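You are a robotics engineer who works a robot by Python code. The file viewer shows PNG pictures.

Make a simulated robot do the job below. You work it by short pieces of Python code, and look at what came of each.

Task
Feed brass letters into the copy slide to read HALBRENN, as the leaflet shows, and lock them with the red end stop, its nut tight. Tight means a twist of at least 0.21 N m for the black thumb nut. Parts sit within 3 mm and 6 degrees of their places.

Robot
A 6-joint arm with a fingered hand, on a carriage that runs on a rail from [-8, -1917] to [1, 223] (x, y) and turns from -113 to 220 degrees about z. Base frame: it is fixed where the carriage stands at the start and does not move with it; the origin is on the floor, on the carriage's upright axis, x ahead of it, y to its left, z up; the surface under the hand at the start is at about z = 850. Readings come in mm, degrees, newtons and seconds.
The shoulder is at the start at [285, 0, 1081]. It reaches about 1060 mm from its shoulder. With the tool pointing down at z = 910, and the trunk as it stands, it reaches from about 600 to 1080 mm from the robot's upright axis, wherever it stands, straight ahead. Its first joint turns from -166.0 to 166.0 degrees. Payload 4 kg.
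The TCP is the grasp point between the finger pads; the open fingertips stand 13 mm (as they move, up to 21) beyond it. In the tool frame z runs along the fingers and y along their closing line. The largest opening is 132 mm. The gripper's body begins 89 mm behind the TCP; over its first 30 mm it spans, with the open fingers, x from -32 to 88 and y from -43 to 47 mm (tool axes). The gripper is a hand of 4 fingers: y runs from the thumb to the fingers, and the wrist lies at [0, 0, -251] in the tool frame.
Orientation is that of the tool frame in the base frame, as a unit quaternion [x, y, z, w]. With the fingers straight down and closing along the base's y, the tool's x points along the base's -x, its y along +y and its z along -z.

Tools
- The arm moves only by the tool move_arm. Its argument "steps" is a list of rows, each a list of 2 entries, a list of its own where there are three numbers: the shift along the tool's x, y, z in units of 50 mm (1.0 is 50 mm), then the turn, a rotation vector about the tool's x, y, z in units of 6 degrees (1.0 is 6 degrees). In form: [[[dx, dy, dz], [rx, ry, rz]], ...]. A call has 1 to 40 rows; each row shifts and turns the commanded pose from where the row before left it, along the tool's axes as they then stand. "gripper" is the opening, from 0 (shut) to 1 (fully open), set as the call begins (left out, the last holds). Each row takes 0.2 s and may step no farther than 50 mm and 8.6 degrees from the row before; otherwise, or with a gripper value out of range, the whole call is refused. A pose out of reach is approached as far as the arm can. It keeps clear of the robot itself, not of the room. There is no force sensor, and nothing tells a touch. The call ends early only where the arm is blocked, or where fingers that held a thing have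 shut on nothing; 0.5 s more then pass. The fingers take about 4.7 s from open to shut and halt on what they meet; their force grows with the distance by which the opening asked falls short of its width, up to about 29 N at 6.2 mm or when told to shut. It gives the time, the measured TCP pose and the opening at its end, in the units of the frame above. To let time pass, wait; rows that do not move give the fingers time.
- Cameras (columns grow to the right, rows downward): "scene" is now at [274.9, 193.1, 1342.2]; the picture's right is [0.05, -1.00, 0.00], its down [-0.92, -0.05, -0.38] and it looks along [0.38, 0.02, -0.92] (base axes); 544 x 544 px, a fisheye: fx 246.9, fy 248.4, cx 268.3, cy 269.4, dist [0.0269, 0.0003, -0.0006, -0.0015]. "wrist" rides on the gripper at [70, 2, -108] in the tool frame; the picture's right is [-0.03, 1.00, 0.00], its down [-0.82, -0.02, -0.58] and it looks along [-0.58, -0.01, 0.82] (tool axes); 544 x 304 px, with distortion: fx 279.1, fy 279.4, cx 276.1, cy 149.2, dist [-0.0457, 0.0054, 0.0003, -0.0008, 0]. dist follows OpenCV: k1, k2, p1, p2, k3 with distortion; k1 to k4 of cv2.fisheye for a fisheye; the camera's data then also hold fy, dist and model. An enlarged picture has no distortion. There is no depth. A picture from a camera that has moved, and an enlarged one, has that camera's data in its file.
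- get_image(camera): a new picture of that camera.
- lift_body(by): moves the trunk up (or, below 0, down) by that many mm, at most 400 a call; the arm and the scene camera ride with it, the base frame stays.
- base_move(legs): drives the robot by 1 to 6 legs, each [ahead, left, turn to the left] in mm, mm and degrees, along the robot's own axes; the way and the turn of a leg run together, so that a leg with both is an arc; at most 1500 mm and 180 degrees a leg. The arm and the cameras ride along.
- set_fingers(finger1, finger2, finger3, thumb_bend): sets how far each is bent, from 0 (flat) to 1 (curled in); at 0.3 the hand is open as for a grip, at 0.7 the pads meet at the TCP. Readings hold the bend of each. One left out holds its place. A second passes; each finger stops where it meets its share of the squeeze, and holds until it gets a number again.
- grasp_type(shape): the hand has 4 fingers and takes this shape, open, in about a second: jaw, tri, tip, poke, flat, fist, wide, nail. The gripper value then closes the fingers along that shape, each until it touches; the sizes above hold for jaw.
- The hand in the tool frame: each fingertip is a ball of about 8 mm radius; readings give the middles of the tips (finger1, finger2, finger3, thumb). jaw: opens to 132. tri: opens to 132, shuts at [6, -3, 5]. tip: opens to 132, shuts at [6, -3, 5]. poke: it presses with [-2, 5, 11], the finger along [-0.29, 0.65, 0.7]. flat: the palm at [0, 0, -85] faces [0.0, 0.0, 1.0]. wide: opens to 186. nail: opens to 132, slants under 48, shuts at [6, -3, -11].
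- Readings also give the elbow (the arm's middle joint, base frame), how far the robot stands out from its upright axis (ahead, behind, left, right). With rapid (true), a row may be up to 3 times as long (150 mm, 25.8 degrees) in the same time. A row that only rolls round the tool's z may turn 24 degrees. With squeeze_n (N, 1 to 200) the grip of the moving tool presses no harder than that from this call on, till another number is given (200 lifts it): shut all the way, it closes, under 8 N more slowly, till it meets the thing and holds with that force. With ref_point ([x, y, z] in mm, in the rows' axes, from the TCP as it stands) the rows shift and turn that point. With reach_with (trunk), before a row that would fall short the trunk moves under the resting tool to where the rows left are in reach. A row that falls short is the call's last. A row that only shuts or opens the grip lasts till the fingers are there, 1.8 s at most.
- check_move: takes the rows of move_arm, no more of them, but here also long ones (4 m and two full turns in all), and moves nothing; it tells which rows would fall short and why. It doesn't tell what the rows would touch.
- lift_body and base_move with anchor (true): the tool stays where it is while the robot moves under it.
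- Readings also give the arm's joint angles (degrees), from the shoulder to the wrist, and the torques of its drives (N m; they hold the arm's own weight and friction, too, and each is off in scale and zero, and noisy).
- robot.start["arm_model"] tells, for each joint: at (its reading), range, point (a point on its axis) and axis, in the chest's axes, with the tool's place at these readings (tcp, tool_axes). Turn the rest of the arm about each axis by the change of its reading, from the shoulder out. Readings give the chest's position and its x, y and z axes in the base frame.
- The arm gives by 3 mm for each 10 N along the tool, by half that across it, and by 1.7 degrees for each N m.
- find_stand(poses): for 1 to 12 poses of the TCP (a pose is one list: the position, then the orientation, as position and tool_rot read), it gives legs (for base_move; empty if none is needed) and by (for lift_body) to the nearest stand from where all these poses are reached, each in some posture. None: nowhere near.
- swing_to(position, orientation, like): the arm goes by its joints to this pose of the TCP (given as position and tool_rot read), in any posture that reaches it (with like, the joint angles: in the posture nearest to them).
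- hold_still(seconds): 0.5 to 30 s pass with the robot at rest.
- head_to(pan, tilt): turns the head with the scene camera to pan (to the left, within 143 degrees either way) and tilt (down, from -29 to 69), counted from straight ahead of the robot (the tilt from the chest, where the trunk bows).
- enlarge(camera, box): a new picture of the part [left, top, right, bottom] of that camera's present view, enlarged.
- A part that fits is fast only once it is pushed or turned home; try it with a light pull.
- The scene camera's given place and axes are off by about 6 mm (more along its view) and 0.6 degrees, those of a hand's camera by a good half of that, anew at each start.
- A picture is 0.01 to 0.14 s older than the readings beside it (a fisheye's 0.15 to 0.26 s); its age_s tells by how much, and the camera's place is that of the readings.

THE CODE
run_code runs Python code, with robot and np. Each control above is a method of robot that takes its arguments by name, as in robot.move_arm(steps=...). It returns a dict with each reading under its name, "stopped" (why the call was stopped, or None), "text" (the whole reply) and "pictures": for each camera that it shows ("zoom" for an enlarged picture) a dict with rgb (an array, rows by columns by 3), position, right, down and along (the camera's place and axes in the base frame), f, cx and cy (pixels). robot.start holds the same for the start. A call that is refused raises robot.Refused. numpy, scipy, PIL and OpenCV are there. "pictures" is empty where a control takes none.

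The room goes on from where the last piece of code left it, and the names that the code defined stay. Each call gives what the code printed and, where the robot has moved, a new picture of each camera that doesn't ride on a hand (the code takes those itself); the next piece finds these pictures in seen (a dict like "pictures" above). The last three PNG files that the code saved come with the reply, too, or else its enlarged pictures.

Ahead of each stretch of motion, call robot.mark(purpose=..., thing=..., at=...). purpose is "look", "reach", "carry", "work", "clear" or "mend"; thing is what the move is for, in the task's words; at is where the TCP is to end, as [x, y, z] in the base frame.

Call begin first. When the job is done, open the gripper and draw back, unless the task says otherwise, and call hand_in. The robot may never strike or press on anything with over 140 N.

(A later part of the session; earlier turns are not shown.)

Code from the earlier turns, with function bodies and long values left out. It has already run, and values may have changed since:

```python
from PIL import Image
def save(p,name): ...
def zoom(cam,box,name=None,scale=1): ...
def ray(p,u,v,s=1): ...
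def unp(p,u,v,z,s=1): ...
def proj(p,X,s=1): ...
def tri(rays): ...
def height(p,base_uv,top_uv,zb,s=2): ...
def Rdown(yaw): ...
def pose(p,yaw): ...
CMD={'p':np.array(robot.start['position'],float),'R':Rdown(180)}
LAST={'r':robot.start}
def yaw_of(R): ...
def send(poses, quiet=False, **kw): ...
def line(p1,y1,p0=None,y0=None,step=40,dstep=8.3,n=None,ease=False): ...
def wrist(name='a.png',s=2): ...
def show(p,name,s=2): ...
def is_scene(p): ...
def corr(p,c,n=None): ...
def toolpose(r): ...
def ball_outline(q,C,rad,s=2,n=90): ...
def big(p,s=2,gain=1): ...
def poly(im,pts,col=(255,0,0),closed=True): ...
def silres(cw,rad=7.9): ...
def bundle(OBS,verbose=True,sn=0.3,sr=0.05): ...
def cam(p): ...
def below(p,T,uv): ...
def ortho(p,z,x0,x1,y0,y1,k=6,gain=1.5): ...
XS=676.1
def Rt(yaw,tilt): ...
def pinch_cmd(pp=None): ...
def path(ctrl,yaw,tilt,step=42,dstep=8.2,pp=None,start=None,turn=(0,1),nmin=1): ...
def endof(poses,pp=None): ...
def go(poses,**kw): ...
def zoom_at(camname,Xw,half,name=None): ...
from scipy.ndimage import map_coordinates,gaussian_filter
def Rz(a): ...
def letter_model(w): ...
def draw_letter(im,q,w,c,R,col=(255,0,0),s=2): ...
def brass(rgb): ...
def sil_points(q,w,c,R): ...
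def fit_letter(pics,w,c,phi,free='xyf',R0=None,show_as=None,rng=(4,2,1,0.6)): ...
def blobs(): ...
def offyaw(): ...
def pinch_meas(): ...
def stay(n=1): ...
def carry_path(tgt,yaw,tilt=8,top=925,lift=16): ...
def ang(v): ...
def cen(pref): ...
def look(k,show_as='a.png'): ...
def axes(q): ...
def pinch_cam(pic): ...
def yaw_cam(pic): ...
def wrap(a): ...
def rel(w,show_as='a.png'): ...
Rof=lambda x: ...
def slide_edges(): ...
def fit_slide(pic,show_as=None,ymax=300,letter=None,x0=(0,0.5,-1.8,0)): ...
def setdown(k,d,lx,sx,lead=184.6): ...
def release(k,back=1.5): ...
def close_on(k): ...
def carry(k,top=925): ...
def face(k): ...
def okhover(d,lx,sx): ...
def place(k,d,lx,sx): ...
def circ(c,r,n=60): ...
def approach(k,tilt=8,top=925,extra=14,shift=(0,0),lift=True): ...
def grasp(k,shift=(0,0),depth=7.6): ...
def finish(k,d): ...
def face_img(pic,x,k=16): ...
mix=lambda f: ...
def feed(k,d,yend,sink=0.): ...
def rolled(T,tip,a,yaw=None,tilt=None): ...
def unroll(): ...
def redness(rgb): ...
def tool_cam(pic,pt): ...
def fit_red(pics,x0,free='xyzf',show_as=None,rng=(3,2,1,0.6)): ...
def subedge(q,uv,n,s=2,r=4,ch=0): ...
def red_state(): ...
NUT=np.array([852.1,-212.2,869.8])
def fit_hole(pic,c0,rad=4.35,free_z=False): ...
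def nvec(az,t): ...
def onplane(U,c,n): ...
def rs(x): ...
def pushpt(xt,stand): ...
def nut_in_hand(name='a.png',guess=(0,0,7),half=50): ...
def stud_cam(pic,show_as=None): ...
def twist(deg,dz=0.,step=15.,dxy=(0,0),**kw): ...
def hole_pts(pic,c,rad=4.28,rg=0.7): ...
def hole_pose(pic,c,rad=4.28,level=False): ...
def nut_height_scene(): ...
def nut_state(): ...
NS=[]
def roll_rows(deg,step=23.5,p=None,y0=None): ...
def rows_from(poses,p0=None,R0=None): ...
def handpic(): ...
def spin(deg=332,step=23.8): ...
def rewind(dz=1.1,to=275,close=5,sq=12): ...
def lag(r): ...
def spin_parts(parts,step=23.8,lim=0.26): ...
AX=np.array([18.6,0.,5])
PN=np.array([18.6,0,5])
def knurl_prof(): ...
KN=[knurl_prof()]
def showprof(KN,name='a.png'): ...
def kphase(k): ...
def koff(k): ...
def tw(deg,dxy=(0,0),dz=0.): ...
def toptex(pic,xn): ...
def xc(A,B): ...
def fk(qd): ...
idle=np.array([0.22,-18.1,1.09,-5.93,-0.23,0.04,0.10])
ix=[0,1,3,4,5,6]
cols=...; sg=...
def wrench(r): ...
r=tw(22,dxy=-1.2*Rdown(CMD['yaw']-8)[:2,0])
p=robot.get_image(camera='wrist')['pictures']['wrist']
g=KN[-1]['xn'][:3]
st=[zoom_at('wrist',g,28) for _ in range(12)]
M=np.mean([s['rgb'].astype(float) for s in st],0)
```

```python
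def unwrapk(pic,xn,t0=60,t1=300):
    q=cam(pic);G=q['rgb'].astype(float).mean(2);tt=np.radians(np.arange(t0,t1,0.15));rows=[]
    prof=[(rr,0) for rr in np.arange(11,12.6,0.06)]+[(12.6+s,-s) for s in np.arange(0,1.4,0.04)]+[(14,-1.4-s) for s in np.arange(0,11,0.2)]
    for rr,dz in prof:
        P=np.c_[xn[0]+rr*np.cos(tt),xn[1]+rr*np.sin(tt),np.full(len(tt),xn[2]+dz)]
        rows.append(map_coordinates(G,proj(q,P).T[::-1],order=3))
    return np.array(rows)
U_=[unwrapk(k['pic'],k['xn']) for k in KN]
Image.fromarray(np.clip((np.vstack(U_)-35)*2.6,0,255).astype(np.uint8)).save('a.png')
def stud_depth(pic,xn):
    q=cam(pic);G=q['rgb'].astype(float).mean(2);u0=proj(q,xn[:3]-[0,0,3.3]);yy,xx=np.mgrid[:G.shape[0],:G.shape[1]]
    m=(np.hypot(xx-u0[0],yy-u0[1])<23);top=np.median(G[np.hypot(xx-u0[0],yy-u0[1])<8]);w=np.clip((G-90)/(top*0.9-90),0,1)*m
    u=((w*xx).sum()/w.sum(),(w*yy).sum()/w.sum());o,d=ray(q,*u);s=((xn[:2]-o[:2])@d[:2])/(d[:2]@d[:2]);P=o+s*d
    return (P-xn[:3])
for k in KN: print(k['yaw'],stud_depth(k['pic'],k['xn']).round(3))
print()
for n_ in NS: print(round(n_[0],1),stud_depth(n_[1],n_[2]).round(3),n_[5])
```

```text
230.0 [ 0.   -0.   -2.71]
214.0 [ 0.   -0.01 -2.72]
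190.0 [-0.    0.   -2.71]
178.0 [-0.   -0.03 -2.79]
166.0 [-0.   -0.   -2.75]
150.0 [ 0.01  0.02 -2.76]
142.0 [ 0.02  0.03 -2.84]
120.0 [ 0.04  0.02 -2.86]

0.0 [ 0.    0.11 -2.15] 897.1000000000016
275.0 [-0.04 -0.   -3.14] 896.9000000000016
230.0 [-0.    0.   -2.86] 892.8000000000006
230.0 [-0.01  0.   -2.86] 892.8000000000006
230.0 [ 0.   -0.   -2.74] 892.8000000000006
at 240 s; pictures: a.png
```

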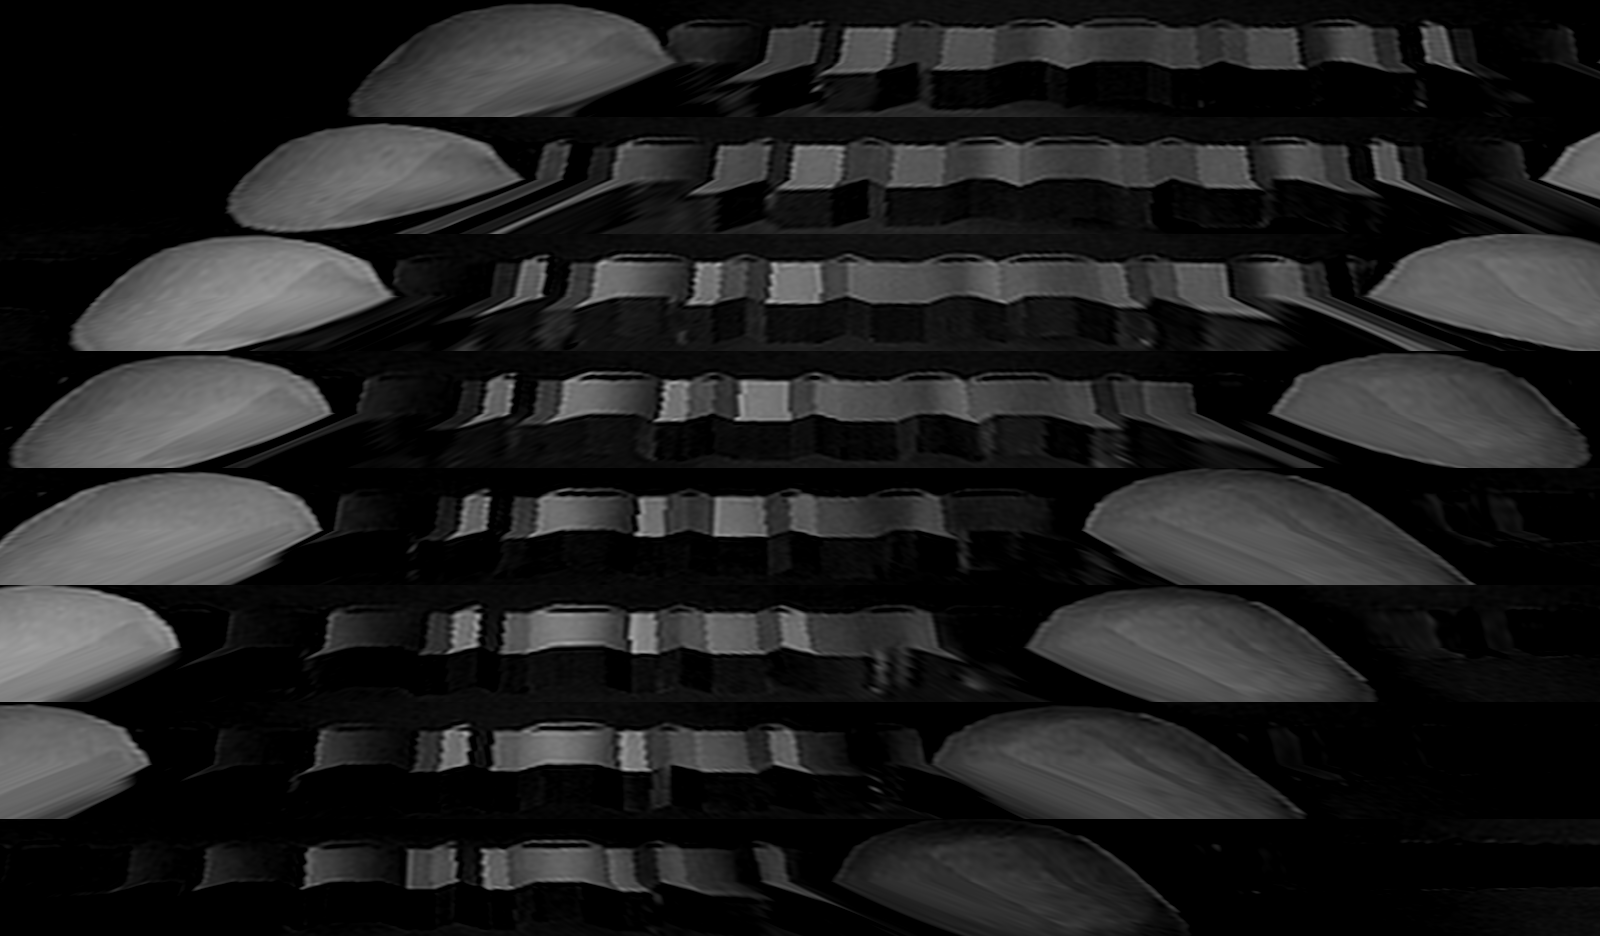

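```python
r=robot.hold_still(seconds=1.0);LAST['r']=r
print(r['joint torques'],lag(r),np.array(r['position'])-CMD['p'],r['fingertips']);wrench(r)
KN.append(knurl_prof());print('turn',kphase(KN[-2])-kphase(KN[-1]))
nut_height_scene()
Image.fromarray(np.vstack([big(k['pic'],2,1.8) for k in KN[-2:]])).save('a.png')
```

```text
[3.97, -17.74, 1.21, -7.32, -0.97, -0.45, 0.24] 0.2543578231962953 [-2.8   2.66  2.8 ] [[17.8, 20.2, 5.3], [-18.6, 5.4, 2.7], [-18.1, -4.0, 3.9], [19.3, -18.1, 3.6]]
F in tool [-8.7  0.2  1.1] cw twist 0.159
turn 0.01731903947711677
scene: nut top 892.9 bottom over stop 0.0 stop [675.46 149.43 876.1  -90.48]
at 241 s; pictures: scene, c.png, a.png
```

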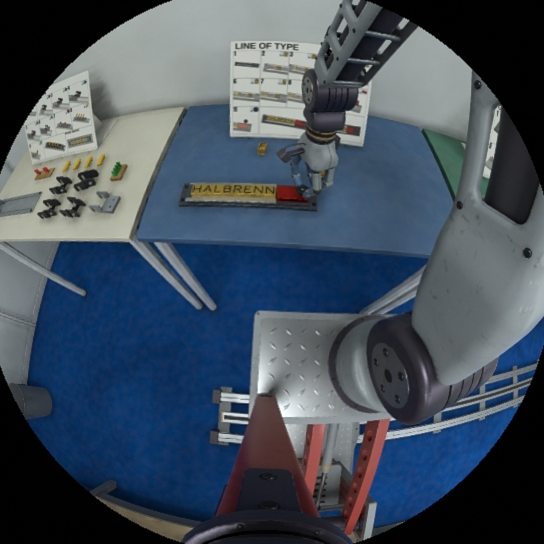

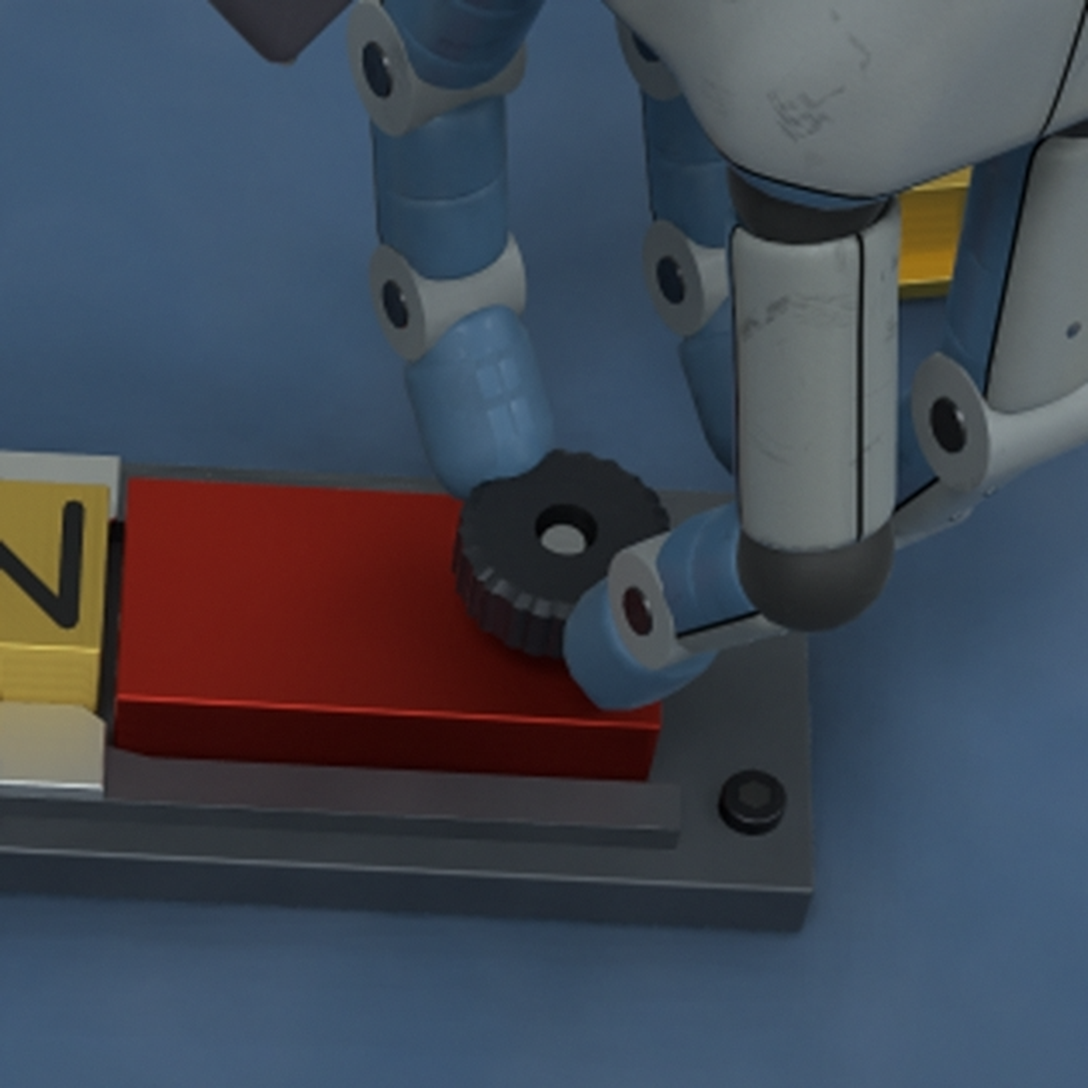

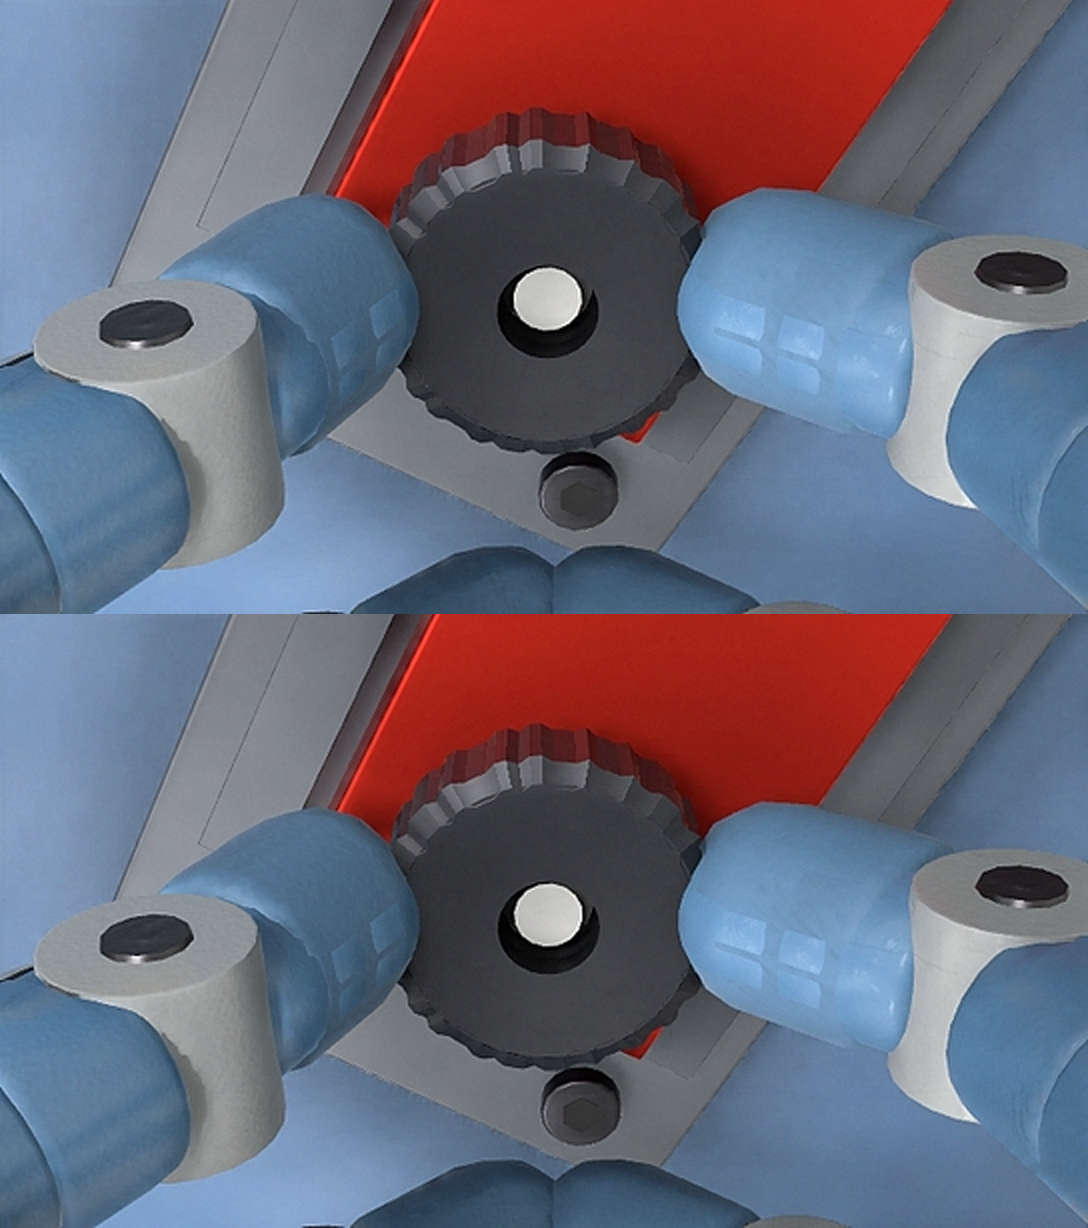

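```python
def tws(deg,dx=0.,dy=0.,step=1.0):
    dxy=Rdown(CMD['yaw'])[:2,:2]@[dx,dy]
    r=twist(deg,dz=0,step=step,dxy=dxy)
    print('   ',r['joint torques'],'lag',round(lag(r),2),r['fingertips'][0],r['fingertips'][3]);wrench(r)
    KN.append(knurl_prof());p=robot.get_image(camera='wrist')['pictures']['wrist'];off=KN[-1]['xn'][:3]-tool_cam(p,PN);KN[-1]['off']=off
    print('    nut turned cw',round((kphase(KN[-2])-kphase(KN[-1])+3)%15-3,2),'nut in tool',Rdown(CMD['yaw']).T@off);return r
robot.mark(purpose='work',thing='black thumb nut',at=list(map(float,pinch_cmd(AX)-Rdown(CMD['yaw']-12)@AX)))
for k in range(3):
    r=tws(4,dx=0.4 if k==0 else 0.)
    if r['joint torques'][-1]>0.38 or abs((Rdown(CMD['yaw']).T@KN[-1]['off'])[0])>3: break
Image.fromarray(np.vstack([big(k['pic'],2,1.8) for k in KN[-2:]])).save('a.png')
```

```text
t 242.0 cmd [685.16 108.27 891.3 ] 116.0 err [-1.76  1.63  3.7 ] rot [0.28 0.23 0.24] open 16.6 stopped None
    [3.93, -17.77, 1.16, -7.4, -0.85, -0.59, 0.37] lag 0.24 [17.8, 20.2, 5.3] [19.3, -18.1, 3.6]
F in tool [-8.5  1.1  1.4] cw twist 0.267
    nut turned cw -0.13 nut in tool [ 0.12  0.42 -6.11]
t 243.1 cmd [683.97 107.75 891.3 ] 112.0 err [-1.47  3.15  2.9 ] rot [0.06 0.09 0.59] open 16.6 stopped None
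    [4.78, -17.94, 1.22, -7.39, -0.9, -0.63, 0.39] lag 0.59 [17.8, 20.2, 5.3] [16.7, -18.9, 4.3]
F in tool [-10.2   1.5   1.1] cw twist 0.298
    nut turned cw 0.03 nut in tool [-0.25  0.43 -6.13]
at 243 s; pictures: scene, a.png
```

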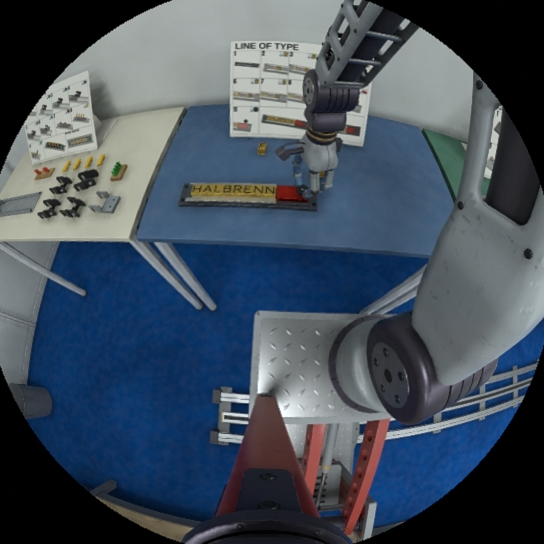

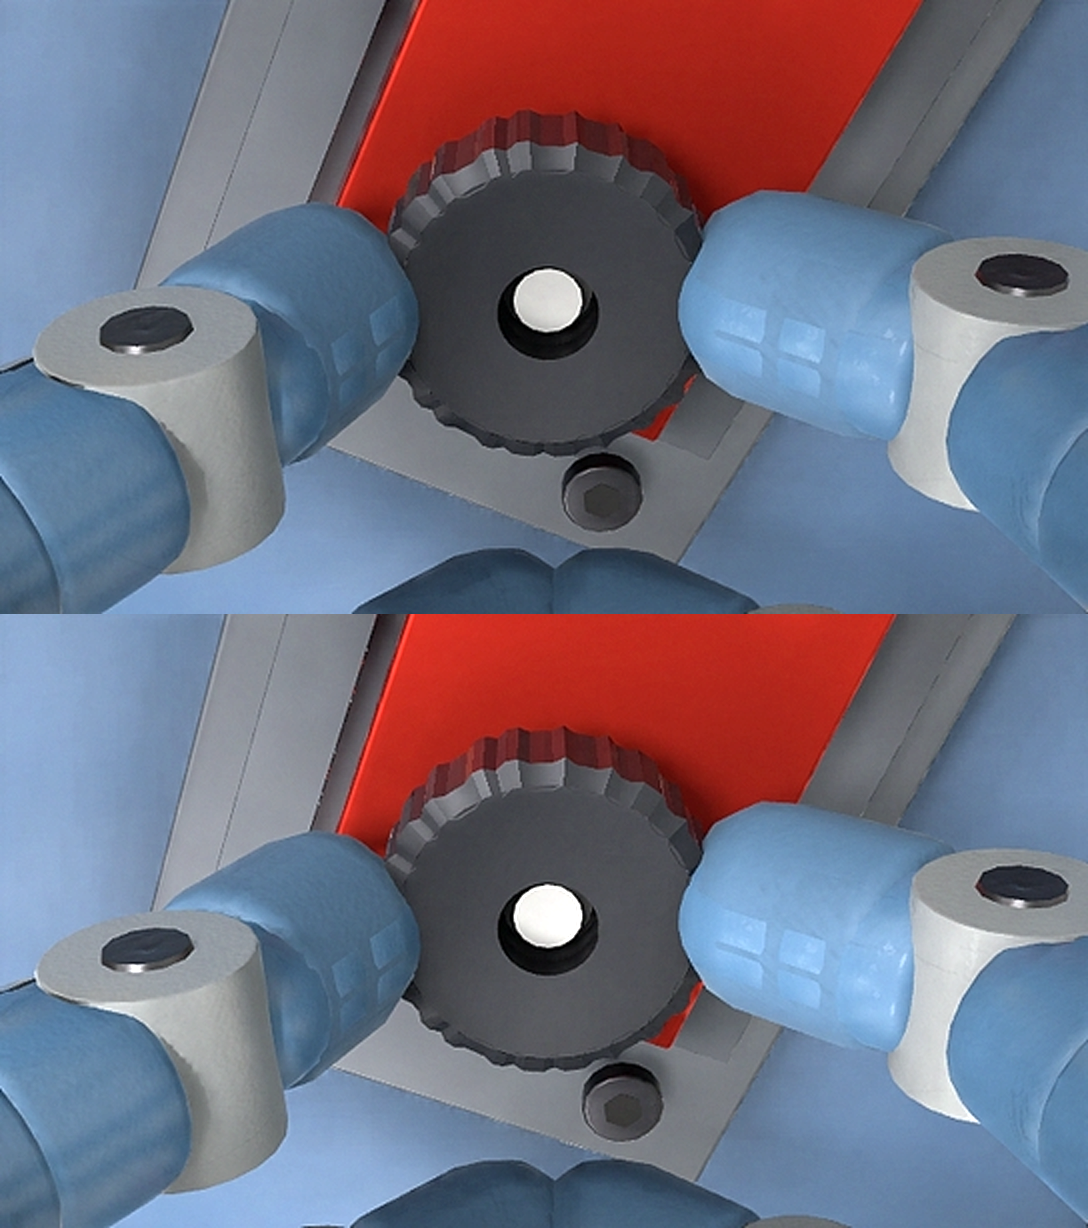

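```python
robot.mark(purpose='clear',thing='black thumb nut',at=list(map(float,CMD['p']+[0,0,160])))
r=go(stay(),gripper=40/132)
print(r['fingertips'],r['joint torques'])
if r['fingertips'][0][1]-r['fingertips'][3][1]>48:
    KN.append(knurl_prof());print('nut turned on release',round((kphase(KN[-2])-kphase(KN[-1])+7.5)%15-7.5,2))
    r=go(path([pinch_cmd()+[0,0,160]],CMD['yaw'],0),gripper=0.6)
    print(r['text'])
    zoom_at('scene',[XS,260,875],170,'a.png');nut_height_scene();zoom('wrist',[0,0,544,304],'b.png',2)
```

```text
t 244.8 cmd [683.97 107.75 891.3 ] 112.0 err [-1.17  1.55  3.7 ] rot [0.16 0.03 0.17] open 41.1 stopped None
[[17.7, 28.5, 5.2], [-18.0, 27.4, 4.7], [-18.5, -28.3, 4.7], [18.3, -28.4, 5.3]] [0.41, -17.19, 1.02, -5.97, -0.17, 0.12, 0.1]
nut turned on release -0.18
t 246.0 cmd [ 683.97  107.75 1051.3 ] 112.0 err [1.53 0.65 4.5 ] rot [ 0.09 -0.06  0.17] open 78.1 stopped None
time: 246.0
position: [685.5, 108.4, 1055.8]
tool_rot: [0.558, 0.83, 0.001, 0.0]
opening: 78.1
shape: tip
bend: [0.46, 0.46, 0.46, 0.47]
fingertips: [[18.1, 47.1, 5.3], [-18.8, 46.7, 5.8], [-17.4, -47.5, 4.9], [18.2, -47.0, 4.8]]
joint angles: [-15.1, 6.5, 0.0, 120.0, 0.1, 53.4, -7.1]
joint torques: [-0.24, -13.4, 1.08, -9.09, -0.14, 0.15, 0.14]
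elbow: [371.5, 21.0, 1499.9]
joints allow a turn about the tool's z of: [180.0, -160.0]
trunk travel left (down, up): [-397.0, 232.0]
robot x, y, heading: [2.7, -3.1, -0.0]
stands out: [762.0, 300.0, 454.0, 2147.0]
chest position: [284.3, -0.1, 1082.3]
chest axes: [[1.0, 0.0, 0.0], [0.0, 1.0, 0.0], [0.0, 0.0, 1.0]]
head pan, tilt: [2.9, 67.4]
scene: nut top 892.9 bottom over stop 0.0 stop [675.65 149.53 876.1  -90.41]
at 246 s; pictures: scene, a.png, c.png, b.png
```

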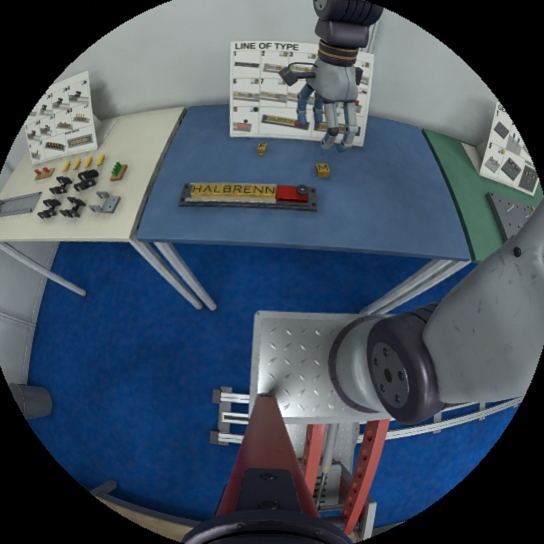

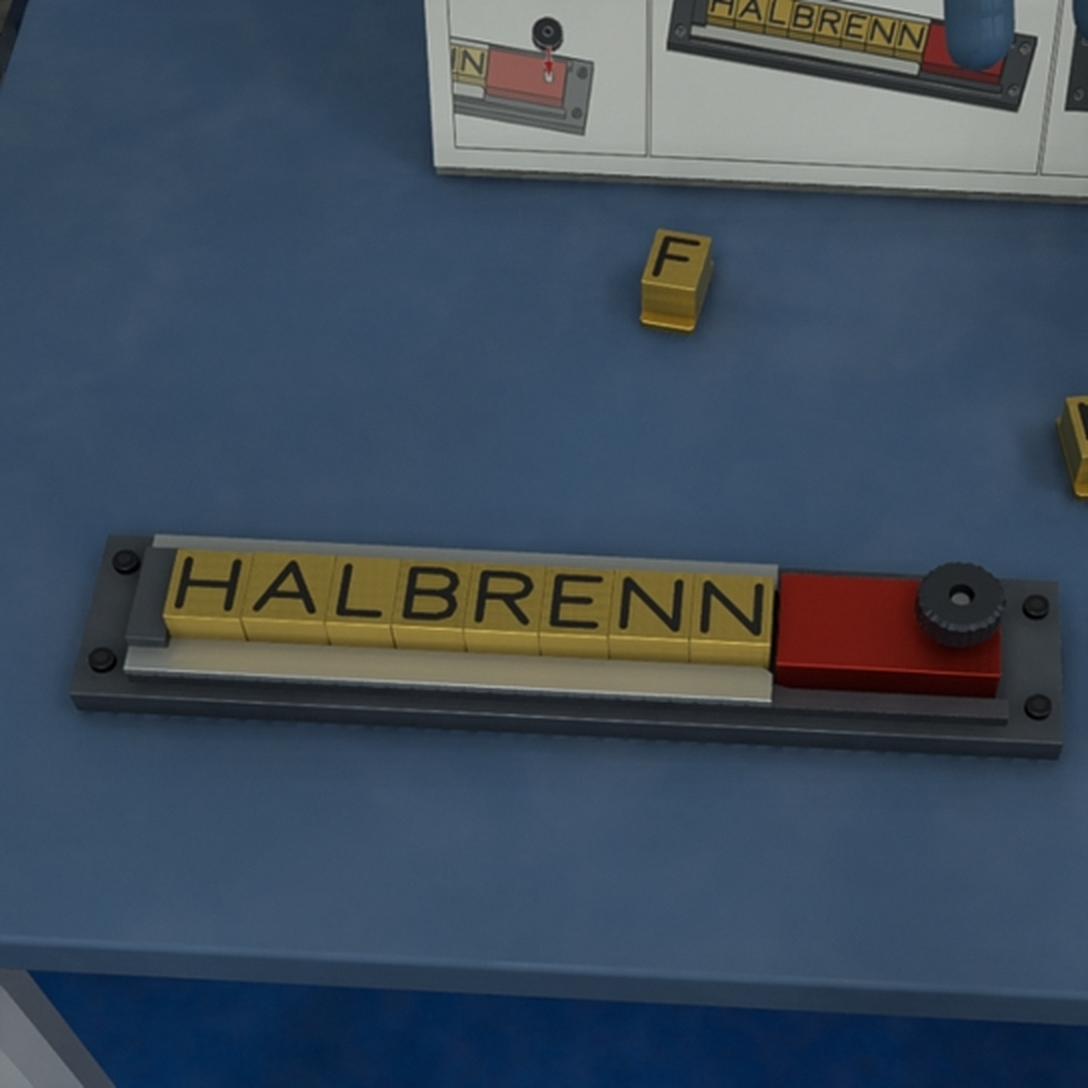

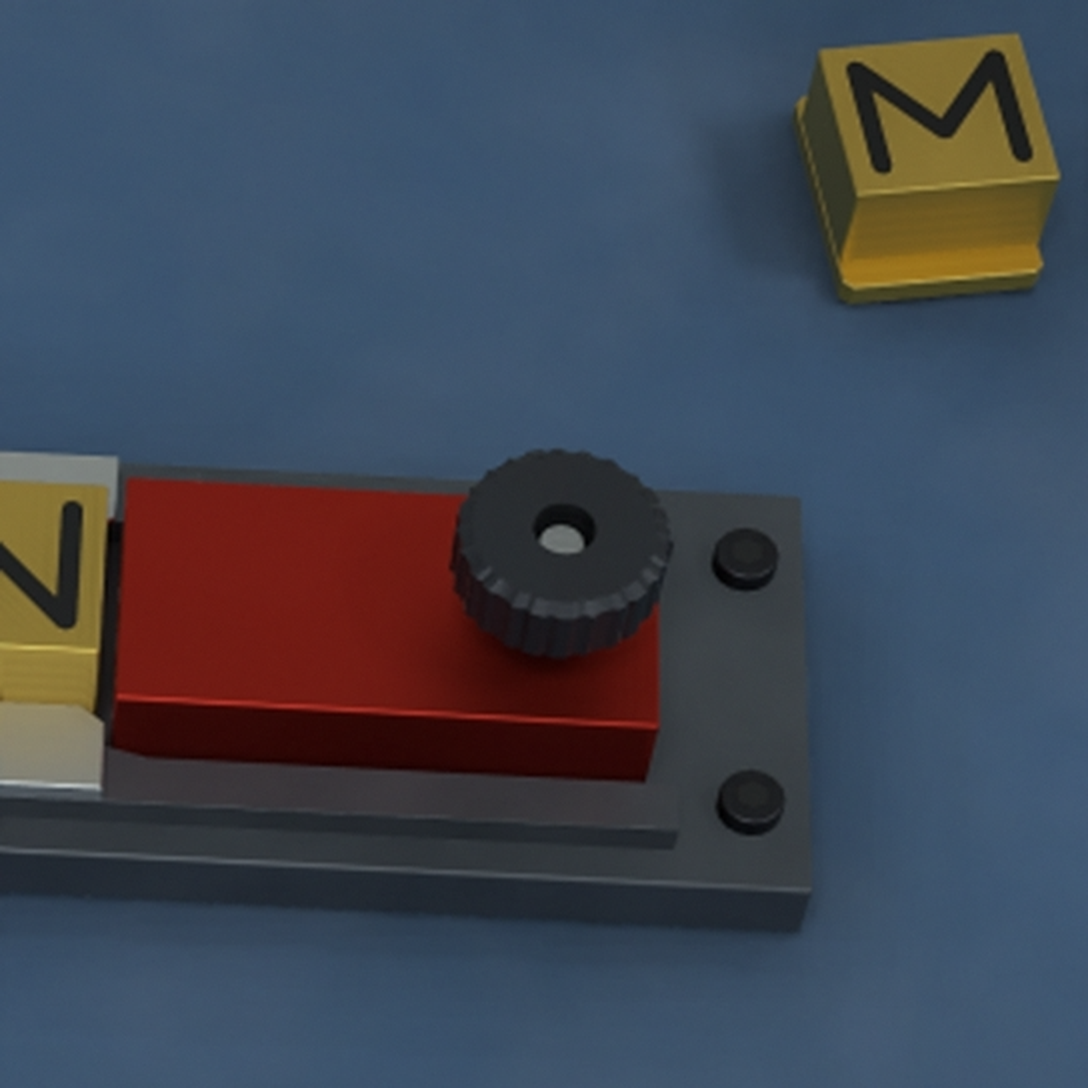

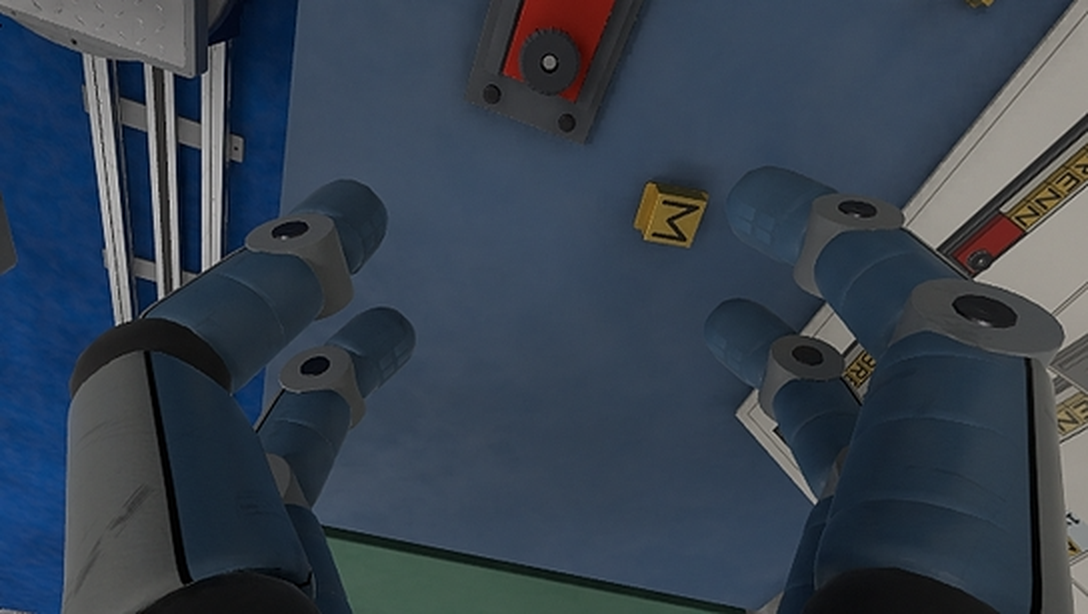

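Request:
hand_in()

```text
Handed in.
```

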